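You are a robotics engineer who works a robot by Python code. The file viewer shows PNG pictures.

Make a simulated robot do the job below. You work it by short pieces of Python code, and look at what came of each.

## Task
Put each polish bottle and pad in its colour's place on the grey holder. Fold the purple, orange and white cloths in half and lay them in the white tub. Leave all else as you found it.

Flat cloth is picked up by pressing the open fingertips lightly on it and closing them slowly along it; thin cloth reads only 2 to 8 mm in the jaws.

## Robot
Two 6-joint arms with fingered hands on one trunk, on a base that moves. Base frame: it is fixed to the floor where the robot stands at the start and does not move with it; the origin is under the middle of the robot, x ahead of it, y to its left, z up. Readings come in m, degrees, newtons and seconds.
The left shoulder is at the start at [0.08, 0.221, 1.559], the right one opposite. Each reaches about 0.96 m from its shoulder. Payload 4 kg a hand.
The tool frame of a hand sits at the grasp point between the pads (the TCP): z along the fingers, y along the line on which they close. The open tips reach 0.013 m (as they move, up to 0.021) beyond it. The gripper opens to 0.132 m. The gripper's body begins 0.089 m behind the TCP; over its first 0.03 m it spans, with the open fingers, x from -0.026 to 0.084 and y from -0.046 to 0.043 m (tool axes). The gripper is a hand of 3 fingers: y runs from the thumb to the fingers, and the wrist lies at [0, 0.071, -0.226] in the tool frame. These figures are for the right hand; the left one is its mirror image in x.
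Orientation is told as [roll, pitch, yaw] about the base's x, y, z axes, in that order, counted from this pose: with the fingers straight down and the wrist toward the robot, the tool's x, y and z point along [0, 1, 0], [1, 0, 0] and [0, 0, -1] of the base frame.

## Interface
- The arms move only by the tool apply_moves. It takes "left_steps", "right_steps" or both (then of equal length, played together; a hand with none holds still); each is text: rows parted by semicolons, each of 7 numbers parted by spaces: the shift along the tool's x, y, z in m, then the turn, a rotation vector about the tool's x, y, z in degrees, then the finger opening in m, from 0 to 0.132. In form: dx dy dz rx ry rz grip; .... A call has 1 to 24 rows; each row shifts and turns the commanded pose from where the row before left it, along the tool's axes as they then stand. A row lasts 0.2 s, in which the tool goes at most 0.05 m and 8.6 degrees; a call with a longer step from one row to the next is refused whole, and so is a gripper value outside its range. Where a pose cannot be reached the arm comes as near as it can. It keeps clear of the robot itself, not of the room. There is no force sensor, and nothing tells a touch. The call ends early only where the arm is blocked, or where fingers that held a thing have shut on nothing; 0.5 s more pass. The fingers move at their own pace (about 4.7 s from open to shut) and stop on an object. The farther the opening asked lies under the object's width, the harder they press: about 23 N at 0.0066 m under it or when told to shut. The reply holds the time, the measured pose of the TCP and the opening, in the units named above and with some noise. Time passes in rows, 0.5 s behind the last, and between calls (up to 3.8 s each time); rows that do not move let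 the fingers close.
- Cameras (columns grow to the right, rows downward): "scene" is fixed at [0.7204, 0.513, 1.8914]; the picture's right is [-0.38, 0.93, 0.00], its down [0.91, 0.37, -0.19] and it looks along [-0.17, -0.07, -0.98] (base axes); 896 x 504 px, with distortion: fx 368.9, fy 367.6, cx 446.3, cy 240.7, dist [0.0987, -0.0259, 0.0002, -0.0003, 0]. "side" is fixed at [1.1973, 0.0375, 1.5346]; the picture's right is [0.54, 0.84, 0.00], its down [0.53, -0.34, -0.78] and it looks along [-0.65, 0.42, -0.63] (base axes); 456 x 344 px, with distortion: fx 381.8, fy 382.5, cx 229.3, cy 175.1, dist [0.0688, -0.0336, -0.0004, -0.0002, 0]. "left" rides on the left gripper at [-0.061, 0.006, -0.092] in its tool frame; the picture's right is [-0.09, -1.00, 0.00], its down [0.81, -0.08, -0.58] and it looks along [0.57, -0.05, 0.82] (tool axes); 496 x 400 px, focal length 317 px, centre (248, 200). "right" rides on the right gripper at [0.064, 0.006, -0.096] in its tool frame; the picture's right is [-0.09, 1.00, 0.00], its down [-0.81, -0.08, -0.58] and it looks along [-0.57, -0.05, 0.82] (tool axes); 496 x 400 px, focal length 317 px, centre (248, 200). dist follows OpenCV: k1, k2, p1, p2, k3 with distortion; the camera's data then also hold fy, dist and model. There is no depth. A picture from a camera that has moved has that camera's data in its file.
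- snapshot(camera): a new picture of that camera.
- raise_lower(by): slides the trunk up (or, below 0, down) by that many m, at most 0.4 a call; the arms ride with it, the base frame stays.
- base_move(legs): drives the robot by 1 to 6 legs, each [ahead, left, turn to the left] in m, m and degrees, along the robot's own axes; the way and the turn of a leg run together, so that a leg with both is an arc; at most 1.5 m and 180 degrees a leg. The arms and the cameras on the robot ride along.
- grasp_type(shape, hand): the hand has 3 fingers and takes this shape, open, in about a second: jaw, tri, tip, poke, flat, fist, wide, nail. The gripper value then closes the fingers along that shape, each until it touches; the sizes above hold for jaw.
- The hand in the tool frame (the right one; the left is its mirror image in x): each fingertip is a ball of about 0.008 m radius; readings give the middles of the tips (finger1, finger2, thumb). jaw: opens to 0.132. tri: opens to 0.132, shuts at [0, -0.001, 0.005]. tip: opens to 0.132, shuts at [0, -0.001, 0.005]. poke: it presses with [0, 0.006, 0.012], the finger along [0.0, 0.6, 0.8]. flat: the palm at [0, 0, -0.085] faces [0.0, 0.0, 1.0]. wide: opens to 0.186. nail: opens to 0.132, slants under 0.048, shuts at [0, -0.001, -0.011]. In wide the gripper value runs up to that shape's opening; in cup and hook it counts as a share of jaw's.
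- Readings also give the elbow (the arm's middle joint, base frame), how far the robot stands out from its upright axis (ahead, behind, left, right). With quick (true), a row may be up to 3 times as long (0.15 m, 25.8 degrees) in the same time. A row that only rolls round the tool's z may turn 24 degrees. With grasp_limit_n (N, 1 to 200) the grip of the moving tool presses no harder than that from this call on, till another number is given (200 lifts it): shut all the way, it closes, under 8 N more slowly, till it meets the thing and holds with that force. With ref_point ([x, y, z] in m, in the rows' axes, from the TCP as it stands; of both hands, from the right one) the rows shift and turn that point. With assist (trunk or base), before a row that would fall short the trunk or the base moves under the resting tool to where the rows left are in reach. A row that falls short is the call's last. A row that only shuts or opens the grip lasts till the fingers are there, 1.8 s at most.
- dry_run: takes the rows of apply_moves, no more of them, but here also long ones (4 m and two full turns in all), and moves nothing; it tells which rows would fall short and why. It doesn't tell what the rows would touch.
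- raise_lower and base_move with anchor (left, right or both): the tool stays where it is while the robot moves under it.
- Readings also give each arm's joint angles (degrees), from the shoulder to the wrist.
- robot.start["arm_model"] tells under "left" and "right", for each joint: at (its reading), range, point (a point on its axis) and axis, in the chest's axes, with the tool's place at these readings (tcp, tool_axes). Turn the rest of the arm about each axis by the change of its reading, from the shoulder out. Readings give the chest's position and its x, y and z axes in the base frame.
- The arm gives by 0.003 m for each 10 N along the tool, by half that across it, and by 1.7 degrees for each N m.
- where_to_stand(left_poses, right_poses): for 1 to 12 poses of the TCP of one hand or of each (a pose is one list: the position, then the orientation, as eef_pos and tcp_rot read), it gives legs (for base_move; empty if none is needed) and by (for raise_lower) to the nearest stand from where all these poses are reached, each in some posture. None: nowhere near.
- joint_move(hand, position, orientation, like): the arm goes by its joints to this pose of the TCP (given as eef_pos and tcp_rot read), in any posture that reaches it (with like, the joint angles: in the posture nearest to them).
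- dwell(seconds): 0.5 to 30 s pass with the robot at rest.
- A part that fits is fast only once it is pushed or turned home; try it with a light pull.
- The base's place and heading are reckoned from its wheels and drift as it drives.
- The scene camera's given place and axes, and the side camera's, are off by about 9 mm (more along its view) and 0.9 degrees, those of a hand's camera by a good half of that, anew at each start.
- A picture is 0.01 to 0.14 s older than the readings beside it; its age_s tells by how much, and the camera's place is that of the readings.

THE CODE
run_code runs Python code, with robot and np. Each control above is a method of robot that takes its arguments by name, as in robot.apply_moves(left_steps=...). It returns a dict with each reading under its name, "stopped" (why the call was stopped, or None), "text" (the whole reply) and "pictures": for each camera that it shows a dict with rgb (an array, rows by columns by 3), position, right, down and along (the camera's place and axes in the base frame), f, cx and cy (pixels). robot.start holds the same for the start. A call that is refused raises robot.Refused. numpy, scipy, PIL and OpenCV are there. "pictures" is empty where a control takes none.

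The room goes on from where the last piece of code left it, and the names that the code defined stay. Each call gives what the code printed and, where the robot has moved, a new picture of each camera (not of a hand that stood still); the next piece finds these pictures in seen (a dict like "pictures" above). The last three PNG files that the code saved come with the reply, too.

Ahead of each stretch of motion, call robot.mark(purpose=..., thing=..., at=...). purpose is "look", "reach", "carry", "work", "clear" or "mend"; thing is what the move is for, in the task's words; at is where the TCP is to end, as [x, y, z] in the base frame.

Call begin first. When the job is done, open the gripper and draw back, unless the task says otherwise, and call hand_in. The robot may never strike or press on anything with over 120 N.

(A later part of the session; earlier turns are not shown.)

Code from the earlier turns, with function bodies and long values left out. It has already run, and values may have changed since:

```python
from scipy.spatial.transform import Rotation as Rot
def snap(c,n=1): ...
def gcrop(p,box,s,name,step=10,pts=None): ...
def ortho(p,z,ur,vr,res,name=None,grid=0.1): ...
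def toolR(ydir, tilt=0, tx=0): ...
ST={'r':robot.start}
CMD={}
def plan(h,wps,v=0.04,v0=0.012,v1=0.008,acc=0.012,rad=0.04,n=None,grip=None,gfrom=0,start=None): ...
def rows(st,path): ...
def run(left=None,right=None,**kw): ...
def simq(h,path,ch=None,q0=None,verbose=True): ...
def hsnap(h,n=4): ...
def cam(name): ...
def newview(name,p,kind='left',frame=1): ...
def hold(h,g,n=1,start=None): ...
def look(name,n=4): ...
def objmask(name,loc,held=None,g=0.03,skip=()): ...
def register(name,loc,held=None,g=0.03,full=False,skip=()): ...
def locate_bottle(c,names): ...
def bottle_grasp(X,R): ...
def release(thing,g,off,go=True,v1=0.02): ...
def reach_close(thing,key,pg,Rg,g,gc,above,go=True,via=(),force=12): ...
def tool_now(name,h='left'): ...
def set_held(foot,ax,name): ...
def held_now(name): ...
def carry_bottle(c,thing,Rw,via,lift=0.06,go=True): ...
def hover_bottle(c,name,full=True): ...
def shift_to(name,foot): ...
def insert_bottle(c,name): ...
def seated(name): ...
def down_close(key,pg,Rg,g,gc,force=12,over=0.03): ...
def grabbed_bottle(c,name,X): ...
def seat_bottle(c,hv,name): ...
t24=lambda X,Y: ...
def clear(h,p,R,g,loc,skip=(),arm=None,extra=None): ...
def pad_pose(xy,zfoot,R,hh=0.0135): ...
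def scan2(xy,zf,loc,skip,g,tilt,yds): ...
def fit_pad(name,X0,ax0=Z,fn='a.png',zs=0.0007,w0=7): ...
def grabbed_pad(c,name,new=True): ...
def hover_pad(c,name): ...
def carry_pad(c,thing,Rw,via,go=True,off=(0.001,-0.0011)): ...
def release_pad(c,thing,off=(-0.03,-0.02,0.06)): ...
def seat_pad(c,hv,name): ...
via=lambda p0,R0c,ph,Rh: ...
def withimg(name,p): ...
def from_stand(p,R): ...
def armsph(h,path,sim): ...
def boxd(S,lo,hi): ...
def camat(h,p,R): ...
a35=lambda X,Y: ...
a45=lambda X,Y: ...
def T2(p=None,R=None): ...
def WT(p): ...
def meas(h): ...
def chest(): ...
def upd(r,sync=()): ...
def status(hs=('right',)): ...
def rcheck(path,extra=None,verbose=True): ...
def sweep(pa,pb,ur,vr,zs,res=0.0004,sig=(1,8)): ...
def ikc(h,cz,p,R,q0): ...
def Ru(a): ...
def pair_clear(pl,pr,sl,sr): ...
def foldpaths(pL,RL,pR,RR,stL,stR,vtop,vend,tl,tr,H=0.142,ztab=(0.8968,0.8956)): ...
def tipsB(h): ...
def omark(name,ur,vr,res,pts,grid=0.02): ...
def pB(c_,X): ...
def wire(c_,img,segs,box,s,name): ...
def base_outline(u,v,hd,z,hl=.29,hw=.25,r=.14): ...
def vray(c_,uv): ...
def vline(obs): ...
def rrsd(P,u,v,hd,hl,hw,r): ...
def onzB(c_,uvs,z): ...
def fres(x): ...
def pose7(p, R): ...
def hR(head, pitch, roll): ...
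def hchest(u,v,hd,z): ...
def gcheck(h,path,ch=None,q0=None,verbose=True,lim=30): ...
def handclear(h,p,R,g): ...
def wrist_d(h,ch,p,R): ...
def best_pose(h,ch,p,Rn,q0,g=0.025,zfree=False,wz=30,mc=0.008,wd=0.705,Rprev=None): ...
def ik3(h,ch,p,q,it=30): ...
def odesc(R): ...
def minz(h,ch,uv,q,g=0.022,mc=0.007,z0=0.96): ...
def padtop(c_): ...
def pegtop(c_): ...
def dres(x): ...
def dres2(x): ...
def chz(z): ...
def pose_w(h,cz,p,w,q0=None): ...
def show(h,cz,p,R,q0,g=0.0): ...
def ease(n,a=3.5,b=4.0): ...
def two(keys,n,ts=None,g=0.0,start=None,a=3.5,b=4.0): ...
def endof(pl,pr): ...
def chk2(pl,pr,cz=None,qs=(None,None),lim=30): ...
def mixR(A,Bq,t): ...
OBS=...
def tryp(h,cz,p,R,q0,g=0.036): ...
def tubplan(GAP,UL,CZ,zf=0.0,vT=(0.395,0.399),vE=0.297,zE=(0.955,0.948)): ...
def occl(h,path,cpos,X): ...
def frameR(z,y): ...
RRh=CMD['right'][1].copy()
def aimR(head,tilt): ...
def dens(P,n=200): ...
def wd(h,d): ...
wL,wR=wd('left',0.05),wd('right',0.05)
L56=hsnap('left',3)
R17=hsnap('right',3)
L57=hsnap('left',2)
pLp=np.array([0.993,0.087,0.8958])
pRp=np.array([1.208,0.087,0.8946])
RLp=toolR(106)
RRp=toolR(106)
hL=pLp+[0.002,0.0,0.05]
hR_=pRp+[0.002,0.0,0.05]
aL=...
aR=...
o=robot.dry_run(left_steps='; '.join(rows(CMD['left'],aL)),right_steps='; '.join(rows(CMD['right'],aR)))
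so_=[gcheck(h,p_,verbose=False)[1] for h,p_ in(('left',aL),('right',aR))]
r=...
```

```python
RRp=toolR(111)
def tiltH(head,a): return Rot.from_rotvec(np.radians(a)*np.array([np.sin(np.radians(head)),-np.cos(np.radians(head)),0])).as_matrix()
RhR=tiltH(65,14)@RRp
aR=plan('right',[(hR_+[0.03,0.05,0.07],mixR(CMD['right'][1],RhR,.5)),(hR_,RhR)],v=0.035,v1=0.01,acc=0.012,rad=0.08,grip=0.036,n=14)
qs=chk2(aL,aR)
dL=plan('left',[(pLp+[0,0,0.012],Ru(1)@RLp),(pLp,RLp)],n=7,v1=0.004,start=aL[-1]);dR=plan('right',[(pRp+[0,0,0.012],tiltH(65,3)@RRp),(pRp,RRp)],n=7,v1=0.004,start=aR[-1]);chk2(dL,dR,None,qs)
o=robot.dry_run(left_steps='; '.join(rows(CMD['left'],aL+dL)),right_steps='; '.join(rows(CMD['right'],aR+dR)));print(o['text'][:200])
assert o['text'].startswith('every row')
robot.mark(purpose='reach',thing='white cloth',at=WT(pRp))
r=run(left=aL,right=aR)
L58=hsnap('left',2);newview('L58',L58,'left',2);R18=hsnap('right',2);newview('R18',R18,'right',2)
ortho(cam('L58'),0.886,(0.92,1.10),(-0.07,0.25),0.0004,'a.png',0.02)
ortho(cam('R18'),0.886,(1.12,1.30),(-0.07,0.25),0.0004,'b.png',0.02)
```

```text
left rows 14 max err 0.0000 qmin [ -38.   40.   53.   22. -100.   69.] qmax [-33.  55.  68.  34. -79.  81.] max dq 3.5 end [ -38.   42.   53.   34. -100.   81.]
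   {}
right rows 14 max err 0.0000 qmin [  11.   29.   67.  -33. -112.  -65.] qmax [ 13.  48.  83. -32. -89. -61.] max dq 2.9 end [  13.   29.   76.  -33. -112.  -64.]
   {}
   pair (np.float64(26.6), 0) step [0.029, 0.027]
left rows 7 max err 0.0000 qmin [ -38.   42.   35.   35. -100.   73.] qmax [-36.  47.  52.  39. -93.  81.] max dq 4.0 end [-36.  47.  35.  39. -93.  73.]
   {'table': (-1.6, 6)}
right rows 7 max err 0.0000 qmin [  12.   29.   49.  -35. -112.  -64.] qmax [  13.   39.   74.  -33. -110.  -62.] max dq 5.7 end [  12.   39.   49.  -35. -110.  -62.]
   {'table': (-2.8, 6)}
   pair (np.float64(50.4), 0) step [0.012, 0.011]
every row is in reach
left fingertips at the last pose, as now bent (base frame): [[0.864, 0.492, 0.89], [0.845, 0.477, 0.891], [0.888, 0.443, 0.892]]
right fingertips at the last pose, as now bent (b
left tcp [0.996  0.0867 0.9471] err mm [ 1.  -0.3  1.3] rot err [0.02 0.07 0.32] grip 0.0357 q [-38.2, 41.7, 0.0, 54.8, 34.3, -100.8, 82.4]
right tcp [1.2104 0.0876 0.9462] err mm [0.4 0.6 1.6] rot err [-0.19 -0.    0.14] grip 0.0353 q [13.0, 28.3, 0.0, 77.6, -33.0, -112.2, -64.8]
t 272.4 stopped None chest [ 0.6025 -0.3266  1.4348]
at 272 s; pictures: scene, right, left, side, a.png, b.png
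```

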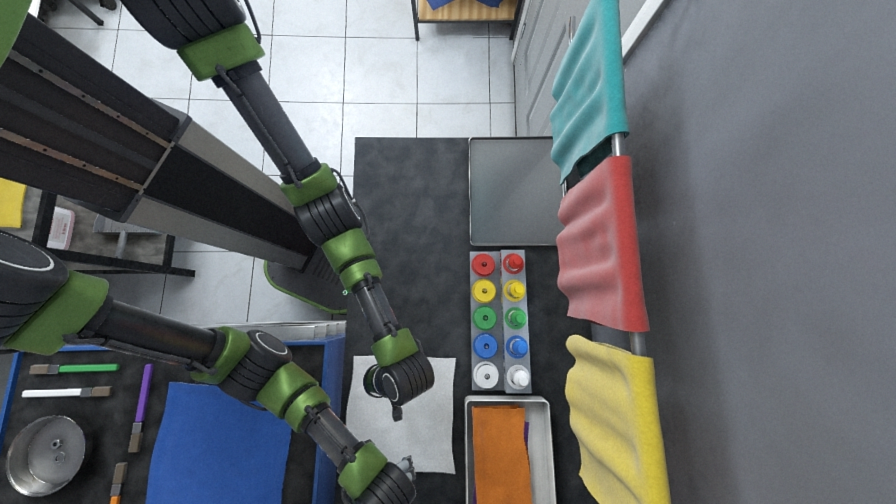

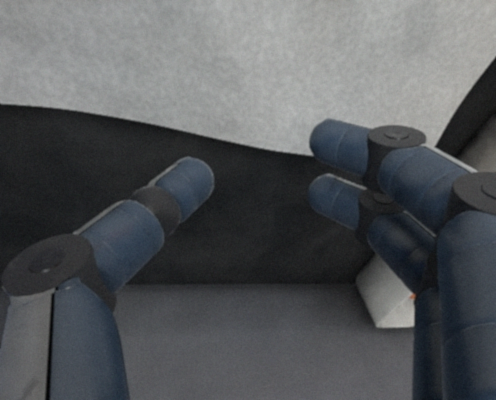

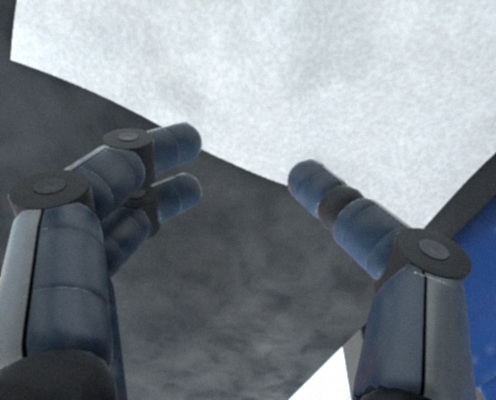

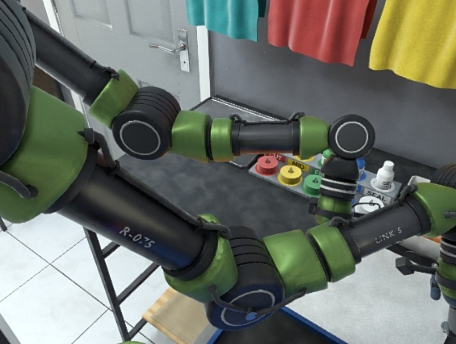

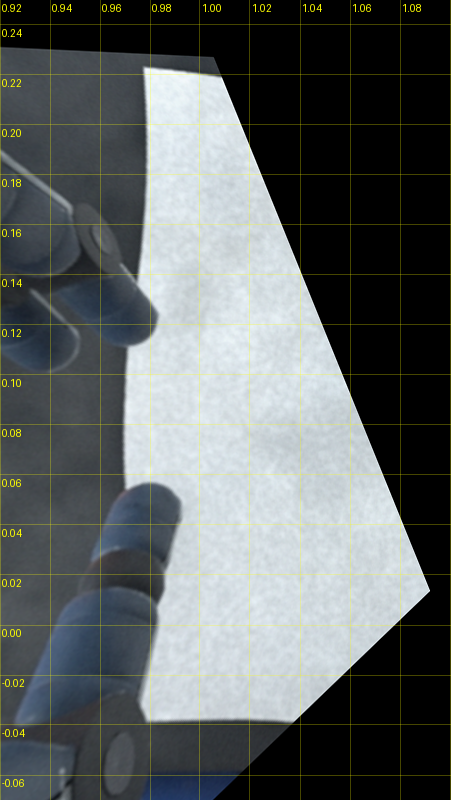

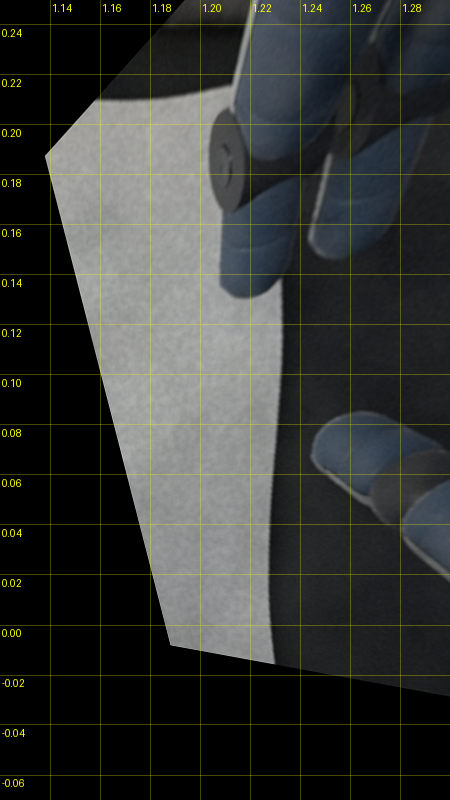

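```python
pLp=np.array([0.999,0.0905,0.8953]);pRp=np.array([1.208,0.087,0.8945])
dL=plan('left',[(pLp+[0,0,0.012],Ru(1)@RLp),(pLp,RLp)],n=7,v1=0.004,grip=0.043);dR=plan('right',[(pRp+[0,0,0.012],tiltH(65,3)@RRp),(pRp,RRp)],n=7,v1=0.004,grip=0.043);chk2(dL,dR)
r=run(left=dL,right=dR);print(r['left_fingertips'],r['right_fingertips'])
eL=meas('left')[0][2]-pLp[2];eR=meas('right')[0][2]-pRp[2];print(eL,eR)
if 0.0008<eL<0.0045 and 0.0008<eR<0.0045 and not r['stopped']:
    robot.mark(purpose='work',thing='white cloth',at=WT(pRp))
    r=run(left=hold('left',0.0,2),right=hold('right',0.0,2));print(r['left_fingertips'],r['right_fingertips'])
```

```text
left rows 7 max err 0.0000 qmin [ -38.   43.   28.   35. -100.   71.] qmax [-36.  51.  51.  39. -91.  81.] max dq 5.5 end [-36.  51.  28.  39. -91.  71.]
   {'table': (-2.1, 6)}
right rows 7 max err 0.0000 qmin [  12.   29.   49.  -35. -112.  -64.] qmax [  13.   39.   74.  -33. -110.  -62.] max dq 5.7 end [  12.   39.   49.  -35. -110.  -62.]
   {'table': (-2.9, 6)}
   pair (np.float64(48.3), 4) step [0.012, 0.011]
left tcp [1.0007 0.0905 0.8972] err mm [1.7 0.  1.9] rot err [-0.   -0.    0.29] grip 0.0428 q [-36.2, 49.3, 0.0, 31.2, 38.6, -91.5, 72.9]
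right tcp [1.2081 0.0876 0.897 ] err mm [0.1 0.6 2.5] rot err [-0.    0.   -0.21] grip 0.0428 q [11.8, 38.3, 0.0, 51.4, -34.8, -110.8, -62.3]
t 274.5 stopped None chest [ 0.6022 -0.3268  1.4349]
[[-0.0123, 0.0292, 0.0054], [0.0114, 0.0293, 0.0049], [0.0002, -0.0312, 0.0043]] [[0.0117, 0.0301, 0.0056], [-0.0117, 0.03, 0.005], [0.0002, -0.0302, 0.0039]]
0.0019000000000000128 0.0025000000000000577
left tcp [1.0012 0.0908 0.8979] err mm [2.2 0.3 2.6] rot err [-0.07 -0.12  0.29] grip 0.0022 q [-36.2, 49.5, 0.0, 30.8, 38.6, -91.4, 72.8]
right tcp [1.2074 0.0884 0.8977] err mm [-0.6  1.4  3.2] rot err [ 0.06  0.13 -0.11] grip 0.0 q [11.8, 38.4, 0.0, 51.4, -34.6, -110.9, -62.4]
t 277.4 stopped None chest [ 0.6016 -0.3267  1.4348]
[[-0.0118, 0.0076, 0.0043], [0.0119, 0.0048, 0.0057], [-0.0001, -0.0094, 0.0032]] [[0.0116, 0.0098, 0.0064], [-0.0114, 0.0117, 0.0063], [-0.0003, -0.008, 0.0036]]
at 277 s; pictures: scene, right, left, side
```

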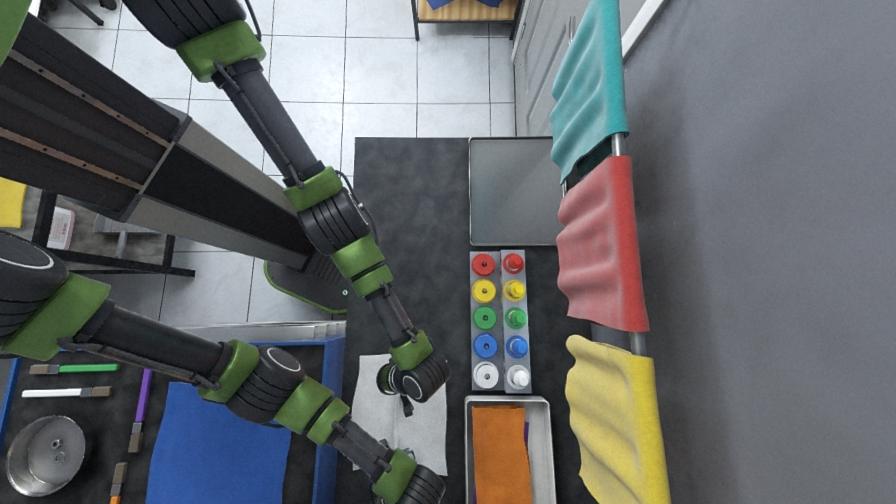

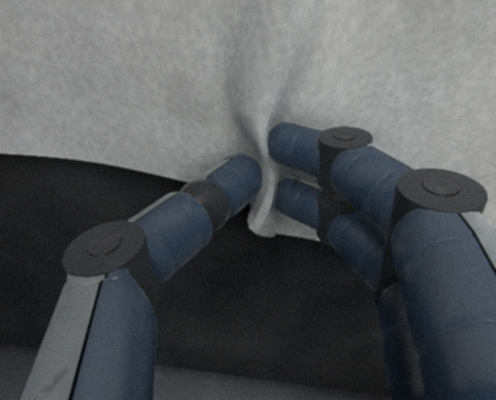

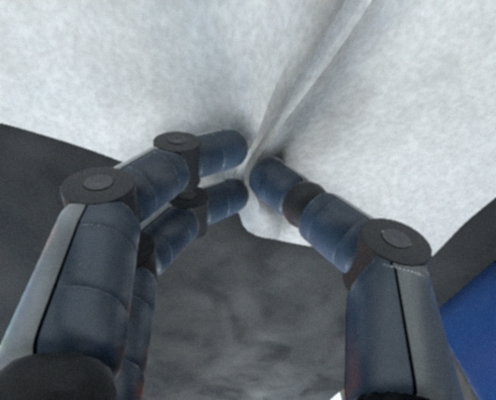

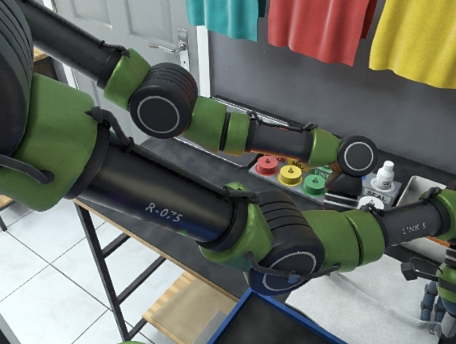

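```python
G0=float(np.linalg.norm(CMD['left'][0]-CMD['right'][0]));GAP=0.201;print(G0)
m0=(CMD['left'][0]+CMD['right'][0])/2
m1=m0+[0.001,0.002,0.03];h1=np.array([(G0-0.006)/2,-0.0012,-0.0004])
u1=two([(m1-h1,Ru(4)@RLp,m1+h1,tiltH(65,8)@RRp)],7,a=6,b=2)
chk2(*u1)
robot.mark(purpose='work',thing='white cloth',at=WT(m0+[0.11,0.04,0.15]))
r=run(left=u1[0],right=u1[1]);print(r['left_fingertips'],r['right_fingertips'])
```

```text
0.20903083504593284
left rows 7 max err 0.0000 qmin [-37.  46.  28.  36. -96.  71.] qmax [-36.  51.  42.  38. -91.  77.] max dq 3.1 end [-37.  46.  42.  36. -96.  77.]
   {'table': (-1.1, 0)}
right rows 7 max err 0.0000 qmin [  12.   33.   50.  -35. -112.  -63.] qmax [  12.   39.   66.  -34. -110.  -62.] max dq 3.9 end [  12.   33.   66.  -34. -112.  -63.]
   {'table': (-1.9, 0)}
   pair (np.float64(41.4), 6) step [0.007, 0.007]
left tcp [1.0044 0.0916 0.9263] err mm [ 1.4 -0.3  1. ] rot err [-0.18 -0.26  0.34] grip 0.0019 q [-37.4, 45.1, 0.0, 44.8, 35.9, -96.4, 78.4]
right tcp [1.2065 0.09   0.9257] err mm [0.5 0.4 1.2] rot err [-0.07  0.05 -0.18] grip 0.0 q [12.1, 31.8, 0.0, 68.3, -33.9, -112.7, -63.9]
t 279.6 stopped None chest [ 0.6028 -0.3264  1.4348]
[[-0.0121, 0.0061, 0.0037], [0.0119, 0.0048, 0.0057], [-0.0001, -0.0094, 0.0032]] [[0.0116, 0.0098, 0.0064], [-0.0114, 0.0117, 0.0063], [-0.0003, -0.008, 0.0036]]
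at 280 s; pictures: scene, right, left, side
```

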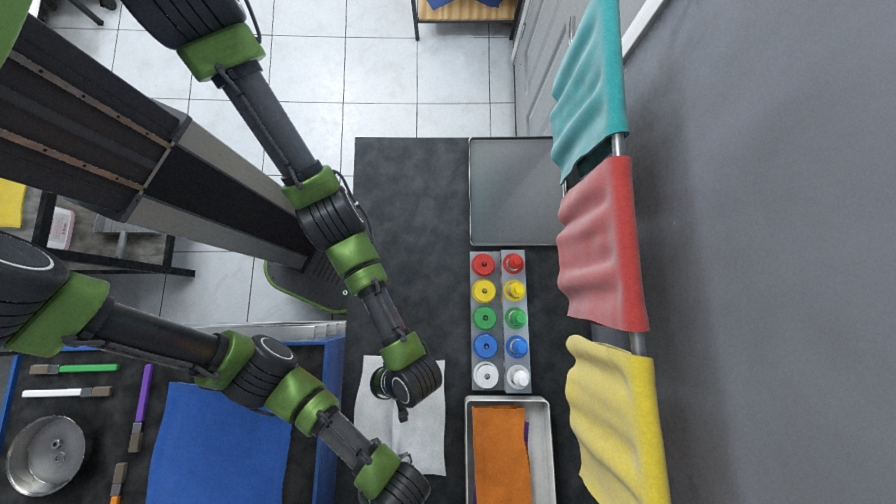

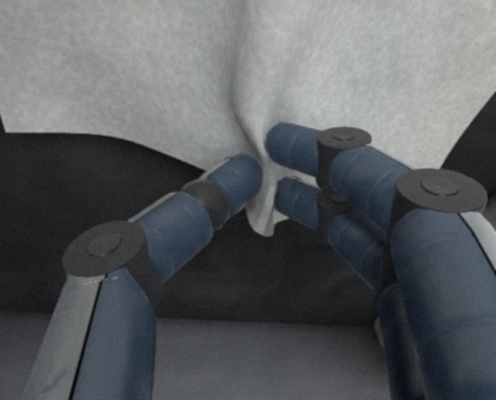

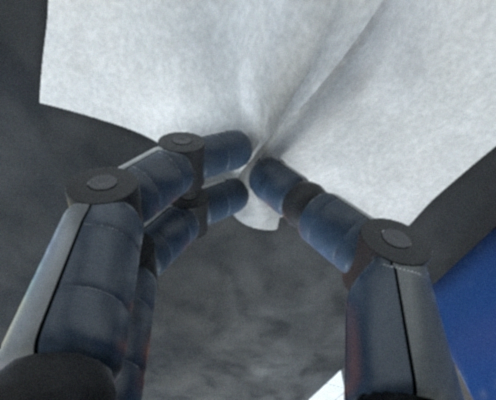

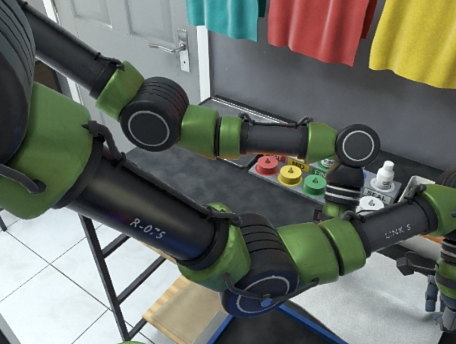

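```python
CZ=1.29;K=tubplan(GAP,1.117,CZ,0.0,vT=(0.394,0.398),vE=0.300,zE=(0.955,0.950))
m0=(CMD['left'][0]+CMD['right'][0])/2;hv=np.array([GAP/2,0,0]);RL0,RR0=CMD['left'][1],CMD['right'][1]
m1=m0+[0.008,0.012,0.075];m2=m0+[0.04,0.07,0.17]
c1=two([(m1-hv,mixR(RL0,K['A'][1],.28),m1+hv,mixR(RR0,K['A'][3],.33)),(m2-hv,mixR(RL0,K['A'][1],.66),m2+hv,mixR(RR0,K['A'][3],.72)),K['A']],21,ts=[0,.27,.58,1],a=3)
sl,ol=gcheck('left',c1[0]);sr,or_=gcheck('right',c1[1]);print(pair_clear(c1[0],c1[1],sl,sr),sr[0][:,5].round())
o=robot.dry_run(left_steps='; '.join(rows(CMD['left'],c1[0])),right_steps='; '.join(rows(CMD['right'],c1[1])));print(o['text'][:200])
assert o['text'].startswith('every row') and or_['cab'][0]>15
robot.mark(purpose='carry',thing='white cloth',at=WT(K['A'][2]))
r=run(left=c1[0],right=c1[1]);print(r['left_fingertips'],r['right_fingertips'])
```

```text
A [-34.  59.  70.  12. -92.  45.] tilt 67 zhead 51 xhead 156 xel -33 [ 16.  54.  80.  -3. -99. -30.] tilt 72 zhead 67 xhead 164 xel -19 1.3251501694671863e-06 1.6255989992364135e-06
T [-31.  63.  34.   4. -55.  48.] tilt 72 zhead 64 xhead 166 xel -33 [ 12.  59.  41.  -6. -59. -38.] tilt 74 zhead 76 xhead 175 xel -29 1.2088338925121312e-06 4.25864106036079e-07
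E [-32.  61.  36.  24. -68.  63.] tilt 45 zhead 58 xhead -166 xel -36 [ 10.  53.  51. -33. -79. -53.] tilt 45 zhead 62 xhead -156 xel -38 8.52799050314731e-06 1.0461096830318413e-06
left rows 21 max err 0.0000 qmin [ -41.   36.   45.   12. -102.   42.] qmax [-34.  48.  83.  35. -78.  79.] max dq 6.3 end [-34.  48.  67.  12. -78.  42.]
   {}
right rows 21 max err 0.0000 qmin [  12.   25.   68.  -33. -113.  -63.] qmax [ 18.  42.  98.  -3. -83. -29.] max dq 5.1 end [ 16.  42.  77.  -3. -83. -29.]
   {'table': (29.7, 0)}
(np.float64(41.5), 0) [-112. -113. -113. -113. -113. -113. -112. -111. -109. -107. -105. -103. -101.  -98.  -96.  -93.  -90.  -87.  -85.  -84.  -83.]
every row is in reach
left fingertips at the last pose, as now bent (base frame): [[0.908, 0.699, 1.19], [0.889, 0.7, 1.175], [0.905, 0.69, 1.172]]
right fingertips at the last pose, as now bent (base
left tcp [1.1111 0.2849 1.1811] err mm [ 0.1 -0.1  1.1] rot err [ 0.1  -0.06  0.2 ] grip 0.0009 q [-34.6, 47.4, 0.0, 68.4, 11.7, -78.2, 42.6]
right tcp [1.3126 0.2855 1.1808] err mm [0.6 0.5 0.8] rot err [-0.25  0.18 -0.25] grip 0.0 q [16.5, 41.7, 0.0, 78.2, -2.9, -84.6, -29.2]
t 284.3 stopped None chest [ 0.6031 -0.326   1.4348]
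[[-0.0123, -0.0022, 0.0013], [0.0122, 0.0054, 0.0057], [0.0004, -0.0074, 0.0014]] [[0.0121, 0.0109, 0.0056], [-0.0123, 0.0122, 0.007], [0.0004, -0.0058, 0.0039]]
at 285 s; pictures: scene, right, left, side
```

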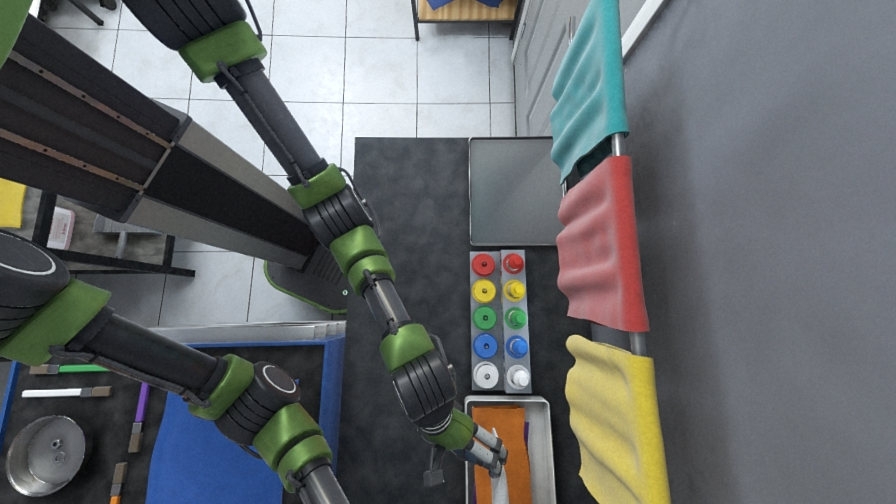

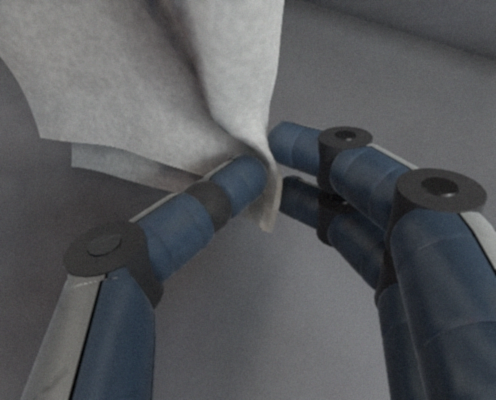

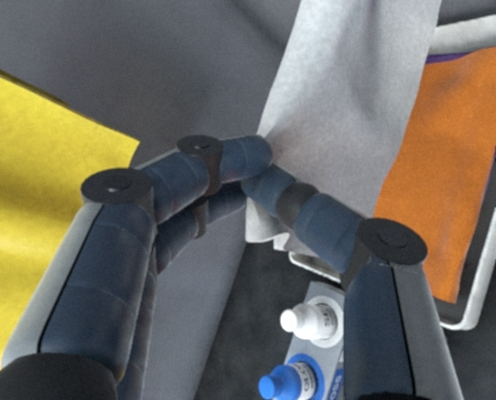

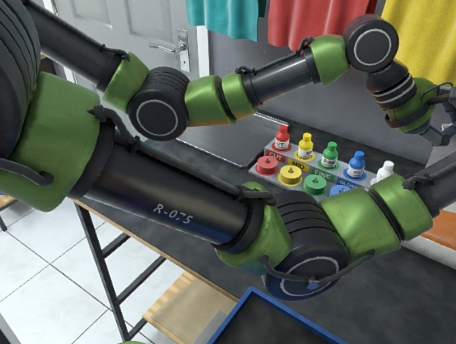

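```python
dz=CZ-0.002-chest()[0][2];print(dz)
r=robot.raise_lower(by=round(float(dz),4),anchor='both');ST['r']=r;status(('left','right'));print(r['left_fingertips'],r['right_fingertips'])
```

```text
-0.14680000000000004
left tcp [1.1107 0.2852 1.1818] err mm [-0.3  0.2  1.8] rot err [ 0.1  -0.06  0.2 ] grip 0.0003 q [-34.6, 59.3, 0.0, 71.5, 11.5, -92.9, 45.5]
right tcp [1.3127 0.2861 1.1815] err mm [0.7 1.1 1.5] rot err [-0.14  0.18 -0.34] grip 0.0 q [16.5, 54.4, 0.0, 81.2, -2.9, -100.2, -29.9]
t 291.9 stopped None chest [ 0.6029 -0.3263  1.2884]
[[-0.0118, -0.0012, 0.0008], [0.012, 0.0064, 0.0064], [-0.0005, -0.0058, 0.0002]] [[0.0121, 0.0109, 0.0056], [-0.0123, 0.0122, 0.007], [0.0004, -0.0058, 0.0039]]
at 292 s; pictures: scene, side
```

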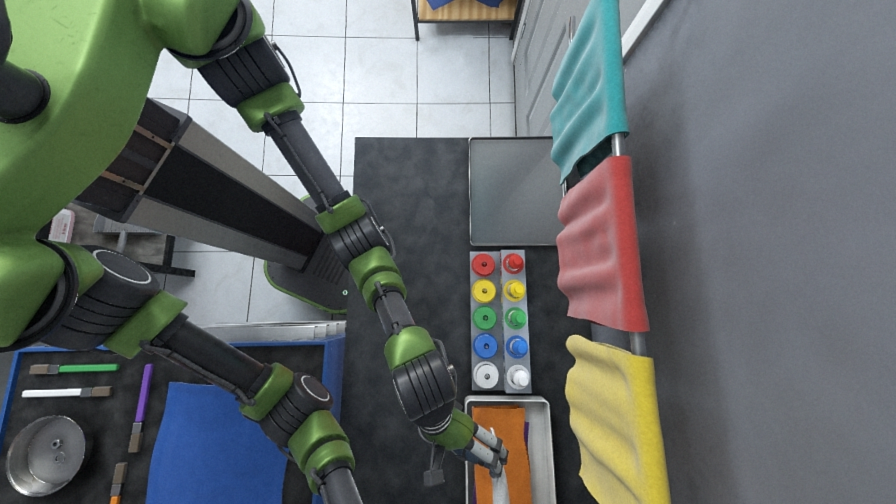

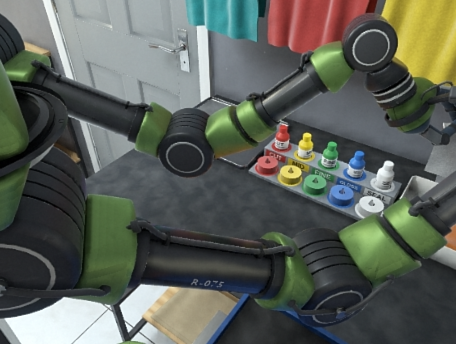

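```python
E=list(K['E']);E[0]=E[0]+[0,0.002,-0.002];K['lay'][2]=tuple(E)
c2=two(K['down'],11,b=3);qs=chk2(*c2)
c3=two(K['lay'],13,a=1.5,start=endof(*c2));qs=chk2(*c3,None,qs)
o=robot.dry_run(left_steps='; '.join(rows(CMD['left'],c2[0]+c3[0])),right_steps='; '.join(rows(CMD['right'],c2[1]+c3[1])));print(o['text'][:100])
sim,oo=gcheck('left',c3[0],q0=qs[0],verbose=False)
assert o['text'].startswith('every row') and min(oo['tubN'][0],oo['tubL'][0])>6
robot.mark(purpose='carry',thing='white cloth',at=WT(E[2]))
r=run(left=c2[0]+c3[0],right=c2[1]+c3[1]);print(r['left_fingertips'],r['right_fingertips'])
```

```text
left rows 11 max err 0.0000 qmin [-34.  59.  35.   4. -91.  45.] qmax [-31.  63.  70.  12. -55.  48.] max dq 5.5 end [-31.  63.  35.   4. -55.  48.]
   {}
right rows 11 max err 0.0000 qmin [ 12.  54.  41.  -6. -98. -38.] qmax [ 16.  59.  80.  -3. -59. -30.] max dq 5.8 end [ 12.  59.  41.  -6. -59. -38.]
   {}
   pair (np.float64(55.3), 10) step [0.022, 0.023]
left rows 13 max err 0.0000 qmin [-32.  61.  31.   5. -68.  48.] qmax [-31.  63.  35.  24. -55.  63.] max dq 2.2 end [-32.  61.  35.  24. -68.  63.]
   {'tubL': (23.9, 12), 'tubN': (12.6, 12)}
right rows 13 max err 0.0000 qmin [ 10.  53.  41. -33. -79. -53.] qmax [ 12.  59.  51.  -7. -60. -38.] max dq 2.9 end [ 10.  53.  51. -33. -79. -53.]
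   {'cab': (25.1, 12), 'tubR': (29.4, 12), 'tubN': (10.9, 12)}
   pair (np.float64(17.5), 12) step [0.012, 0.013]
every row is in reach
left fingertips at the last pose, as now bent (base frame): [[0.905, 0.72, 0.9
STOPPED stopped in row 18 (left hand): the held thing left the tool; the commanded pose is now the measured one clock: 301.2
left_eef_pos: [0.8805, 0.7565, 0.9786]
left_tcp_rot: [-47.3, -36.1, 147.4]
left_grip_width: 0.0
left_shape: jaw
left_fingertips: [[-0.0117, 0.0022, 0.004], [0.0124, 0.0021, 0.0045], [-0.0007, -0.0048, 0.0017]]
left_joint angles: [-31.9, 62.2, 0.0, 34.0, 14.5, -61.8, 56.1]
left_elbow: [0.636, 0.302, 1.147]
right_eef_pos: [1.0642, 0.8375, 0.9744]
right_tcp_rot: [-47.7, -36.7, 155.8]
right_grip_width: 0.0
right_shape: jaw
right_fingertips: [[0.0121, 0.0109, 0.0056], [-0.0114, 0.011, 0.0075], [0.0002, -0.0065, 0.0027]]
right_joint angles: [11.3, 55.9, 0.0, 45.9, -20.5, -70.3, -44.9]
right_elbow: [0.958, 0.331, 1.11]
left joints allow a turn about the tool's z of: [10.0, -80.0]
right joints allow a turn about the tool's z of: [60.0, -100.0]
trunk travel left (down, up): [-0.541, 0.299]
robot x, y, heading: [0.6727, -0.0718, 90.1]
stands out: [0.94, 0.29, 0.32, 0.45]
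chest position: [0.674, -0.0693, 1.2883]
chest axes: [[-0.0003, 1.0, -0.0041], [-1.0, -0.0002, 0.0016], [0.0016, 0.0041, 1.0]]
stopped in row 18 (left hand): the held thing left the tool; the commanded pose is now the measured one
left tcp [1.1181 0.3518 0.9786] err mm [ 1.1 49.8 25.6] rot err [14.58  1.19 -2.11] grip 0.0 q [-31.9, 62.2, 0.0, 34.0, 14.5, -61.8, 56.1]
right tcp [1.3189 0.3538 0.9744] err mm [ 1.9 53.8 24.4] rot err [16.24  7.02 -1.23] grip 0.0 q [11.3, 55.9, 0.0, 45.9, -20.5, -70.3, -44.9]
t 301.2 stopped stopped in row 18 (left hand): the held thing left the tool; the commanded pose is now the measured one chest [ 0.6029 -0.3259  1.2883]
[[-0.0117, 0.0022, 0.004], [0.0124, 0.0021, 0.0045], [-0.0007, -0.0048, 0.0017]] [[0.0121, 0.0109, 0.0056], [-0.0114, 0.011, 0.0075], [0.0002, -0.0065, 0.0027]]
at 301 s; pictures: scene, right, left, side
```

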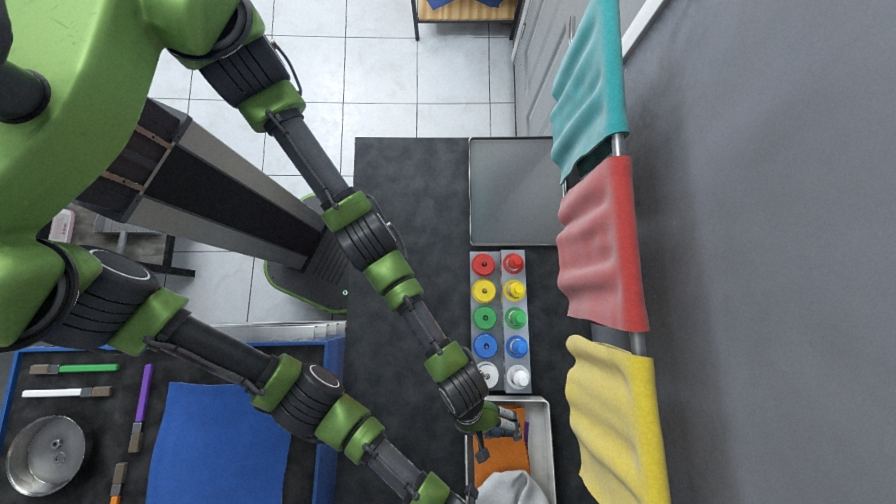

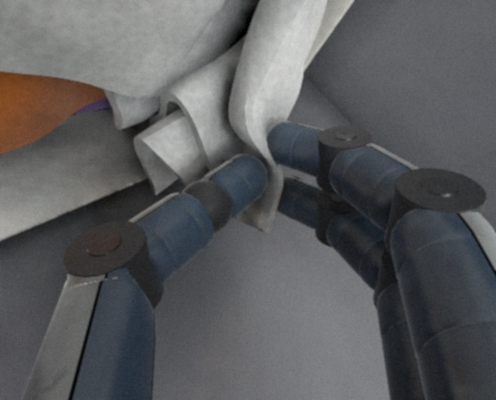

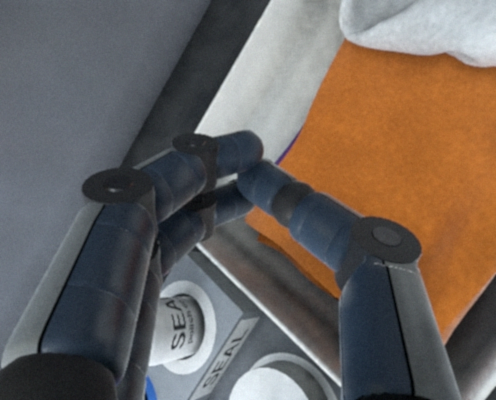

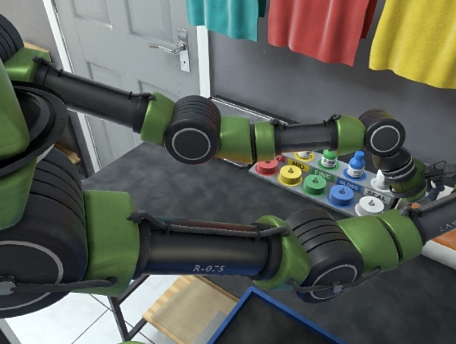

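```python
upd(ST['r'],('left','right'))
for h in('left','right'):
    p,R,g=CMD[h];print(h,[round(float(handclear(h,p+[0,0,dz_],R,0).min()),3) for dz_ in np.arange(0,0.3,0.04)],OBS[handclear(h,p+[0,0,0.28],R,0).argmin()][0])
R19=hsnap('right',1);S13=snap('scene',2)
gcrop(S13,(430,380,580,504),6,'a.png',10)
```

```text
left [0.037, 0.068, 0.067, 0.052, 0.044, 0.042, 0.042, 0.042] towel
right [0.034, 0.034, 0.034, 0.034, 0.034, 0.034, 0.034, 0.034] wall
at 301 s; pictures: a.png
```

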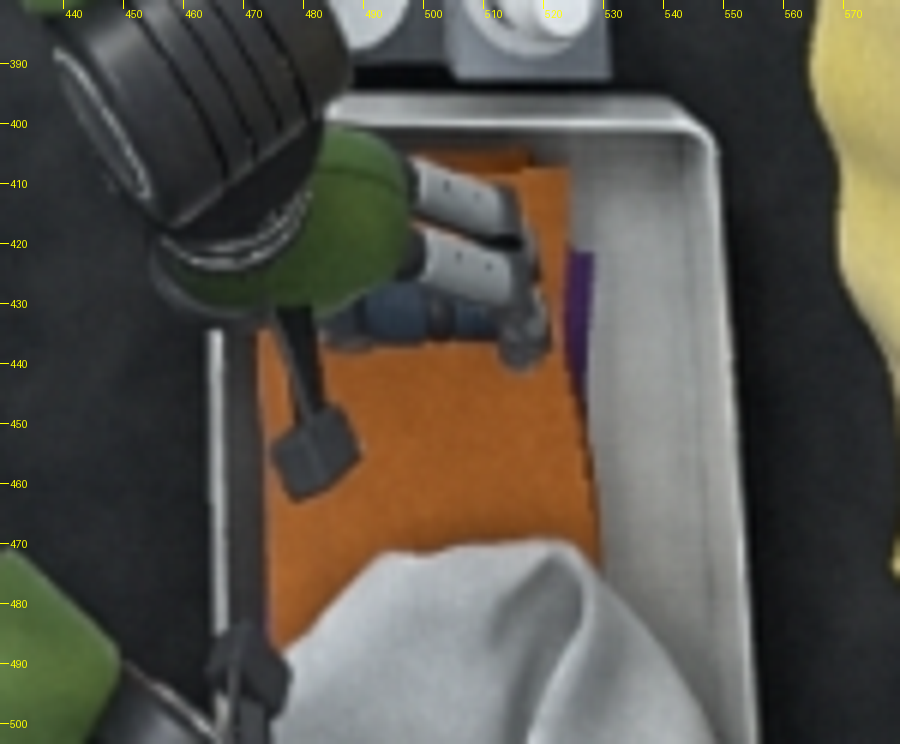

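```python
robot.mark(purpose='mend',thing='white cloth',at=WT([1.02,0.15,1.235]))
r=robot.raise_lower(by=0.283);upd(r,('left','right'));status(('left','right'));print(r['right_fingertips'])
assert not r['stopped']
pRh=np.array([1.02,0.15,1.235]);RLh=aimR(5,75);apex=pRh+[-0.092,-0.009,-0.222];pLh=apex+[0.01,0.002,0.03]-0.11*RLh[:,2]
for t_ in(0,.3,.6,1):
    RRn=mixR(CMD['right'][1],RRh,t_)
    mR=plan('right',[(pRh,RRn)],v=0.026,v0=0.008,v1=0.004,acc=0.004,n=21,grip=0.0)
    sim=simq('right',mR)
    if sim[1].max()<1e-3 and sim[0][:,5].min()>-112: break
print(t_,odesc(RRn))
mL=plan('left',[(np.array([0.92,0.2,1.19]),mixR(CMD['left'][1],RLh,.55)),(pLh,RLh)],v=0.035,v1=0.008,rad=0.1,n=19,grip=0.08);mL+=mL[-1:]*2
chk2(mL,mR)
o=robot.dry_run(left_steps='; '.join(rows(CMD['left'],mL)),right_steps='; '.join(rows(CMD['right'],mR)));print(o['text'][:100])
assert o['text'].startswith('every row')
r=run(left=mL,right=mR);print(r['right_fingertips'])
```

```text
left tcp [1.1185 0.3528 1.2611] err mm [0. 0. 0.] rot err [0. 0. 0.] grip 0.0 q [-31.8, 62.0, 0.0, 34.5, 14.5, -62.0, 56.1]
right tcp [1.319  0.3541 1.2566] err mm [0. 0. 0.] rot err [0. 0. 0.] grip 0.0 q [11.3, 55.5, 0.0, 46.5, -20.5, -70.5, -45.0]
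t 305.5 stopped None chest [ 0.604  -0.3247  1.5715]
[[0.0121, 0.0109, 0.0056], [-0.0114, 0.011, 0.0075], [0.0002, -0.0065, 0.0027]]
right rows 21 max err 0.0000 qmin [ -10.    7.   46.  -31. -105.  -47.] qmax [ 11.  55. 124. -21. -71. -40.] max dq 6.7 end [ -10.    7.  124.  -31. -105.  -40.]
0 tilt 57 zhead 71 xhead -171 xel -36
left rows 21 max err 0.0000 qmin [-31.   3.  38.  16. -98.   3.] qmax [ -4.  60.  98.  78. -63.  55.] max dq 10.0 end [ -4.   3.  81.  78. -98.   3.]
   {'towel': (19.2, 0)}
right rows 21 max err 0.0000 qmin [ -10.    7.   46.  -31. -105.  -47.] qmax [ 11.  55. 124. -21. -71. -40.] max dq 6.7 end [ -10.    7.  124.  -31. -105.  -40.]
   {}
   pair (np.float64(38.6), 0) step [0.027, 0.025]
every row is in reach
left fingertips at the last pose, as now bent (base frame): [[0.709, 0.448, 1.
left tcp [0.8309 0.1322 1.0715] err mm [-1.2 -1.6  0. ] rot err [0.08 0.21 0.29] grip 0.0809 q [-3.9, 2.7, 0.0, 82.4, 77.6, -97.3, 3.1]
right tcp [1.0195 0.1491 1.2359] err mm [-0.5 -0.9  0.9] rot err [ 0.05 -0.06  0.04] grip 0.0 q [-9.7, 6.5, 0.0, 124.8, -30.5, -104.9, -40.5]
t 311.5 stopped None chest [ 0.6002 -0.3271  1.5716]
[[0.0121, 0.01, 0.0066], [-0.0114, 0.011, 0.0075], [0.0002, -0.0065, 0.0027]]
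at 312 s; pictures: scene, right, left, side
```

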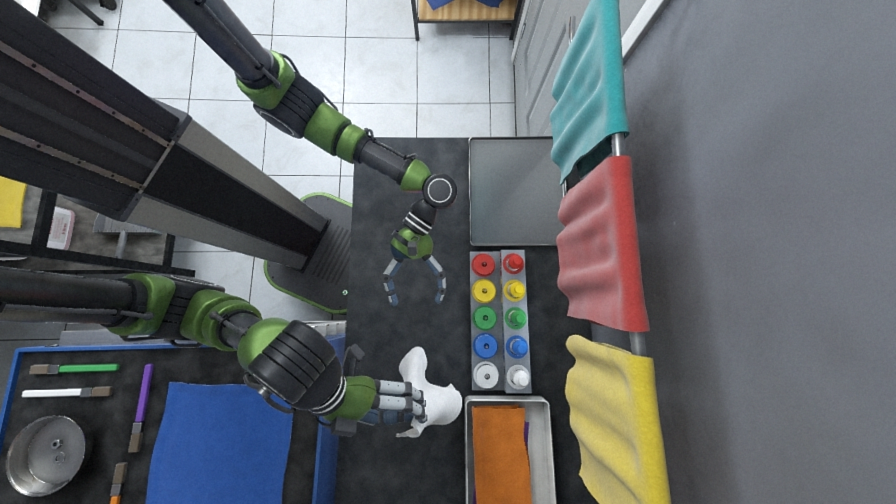

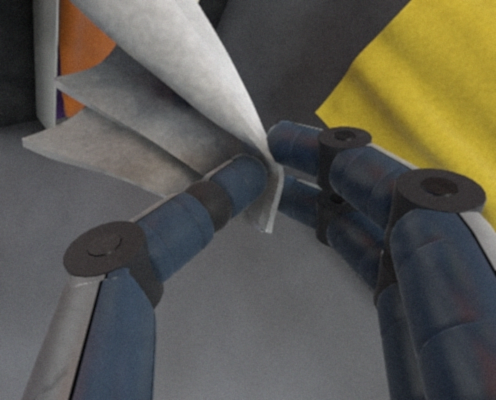

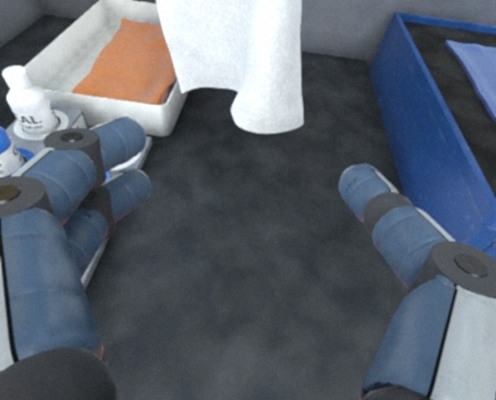

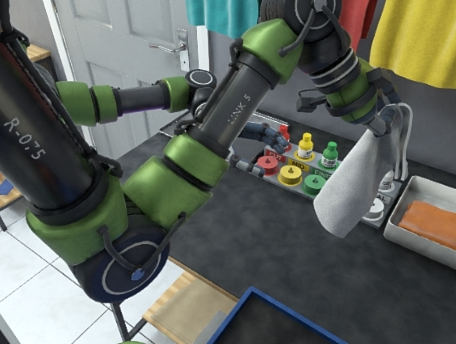

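```python
L59=hsnap('left',4);newview('L59',L59,'left',2);S14=snap('scene',6);D10=snap('side',6)
def enh(p,lo,hi): return np.clip((p['rgb'].astype(float)-lo)/(hi-lo)*255,0,255).astype(np.uint8)
gcrop(enh(L59,60,255),(150,0,320,150),6,'a.png',10);gcrop(D10,(300,95,425,250),7,'b.png',10);gcrop(enh(S14,40,255),(385,335,475,450),9,'c.png',10)
```

```text
at 312 s; pictures: a.png, b.png, c.png
```

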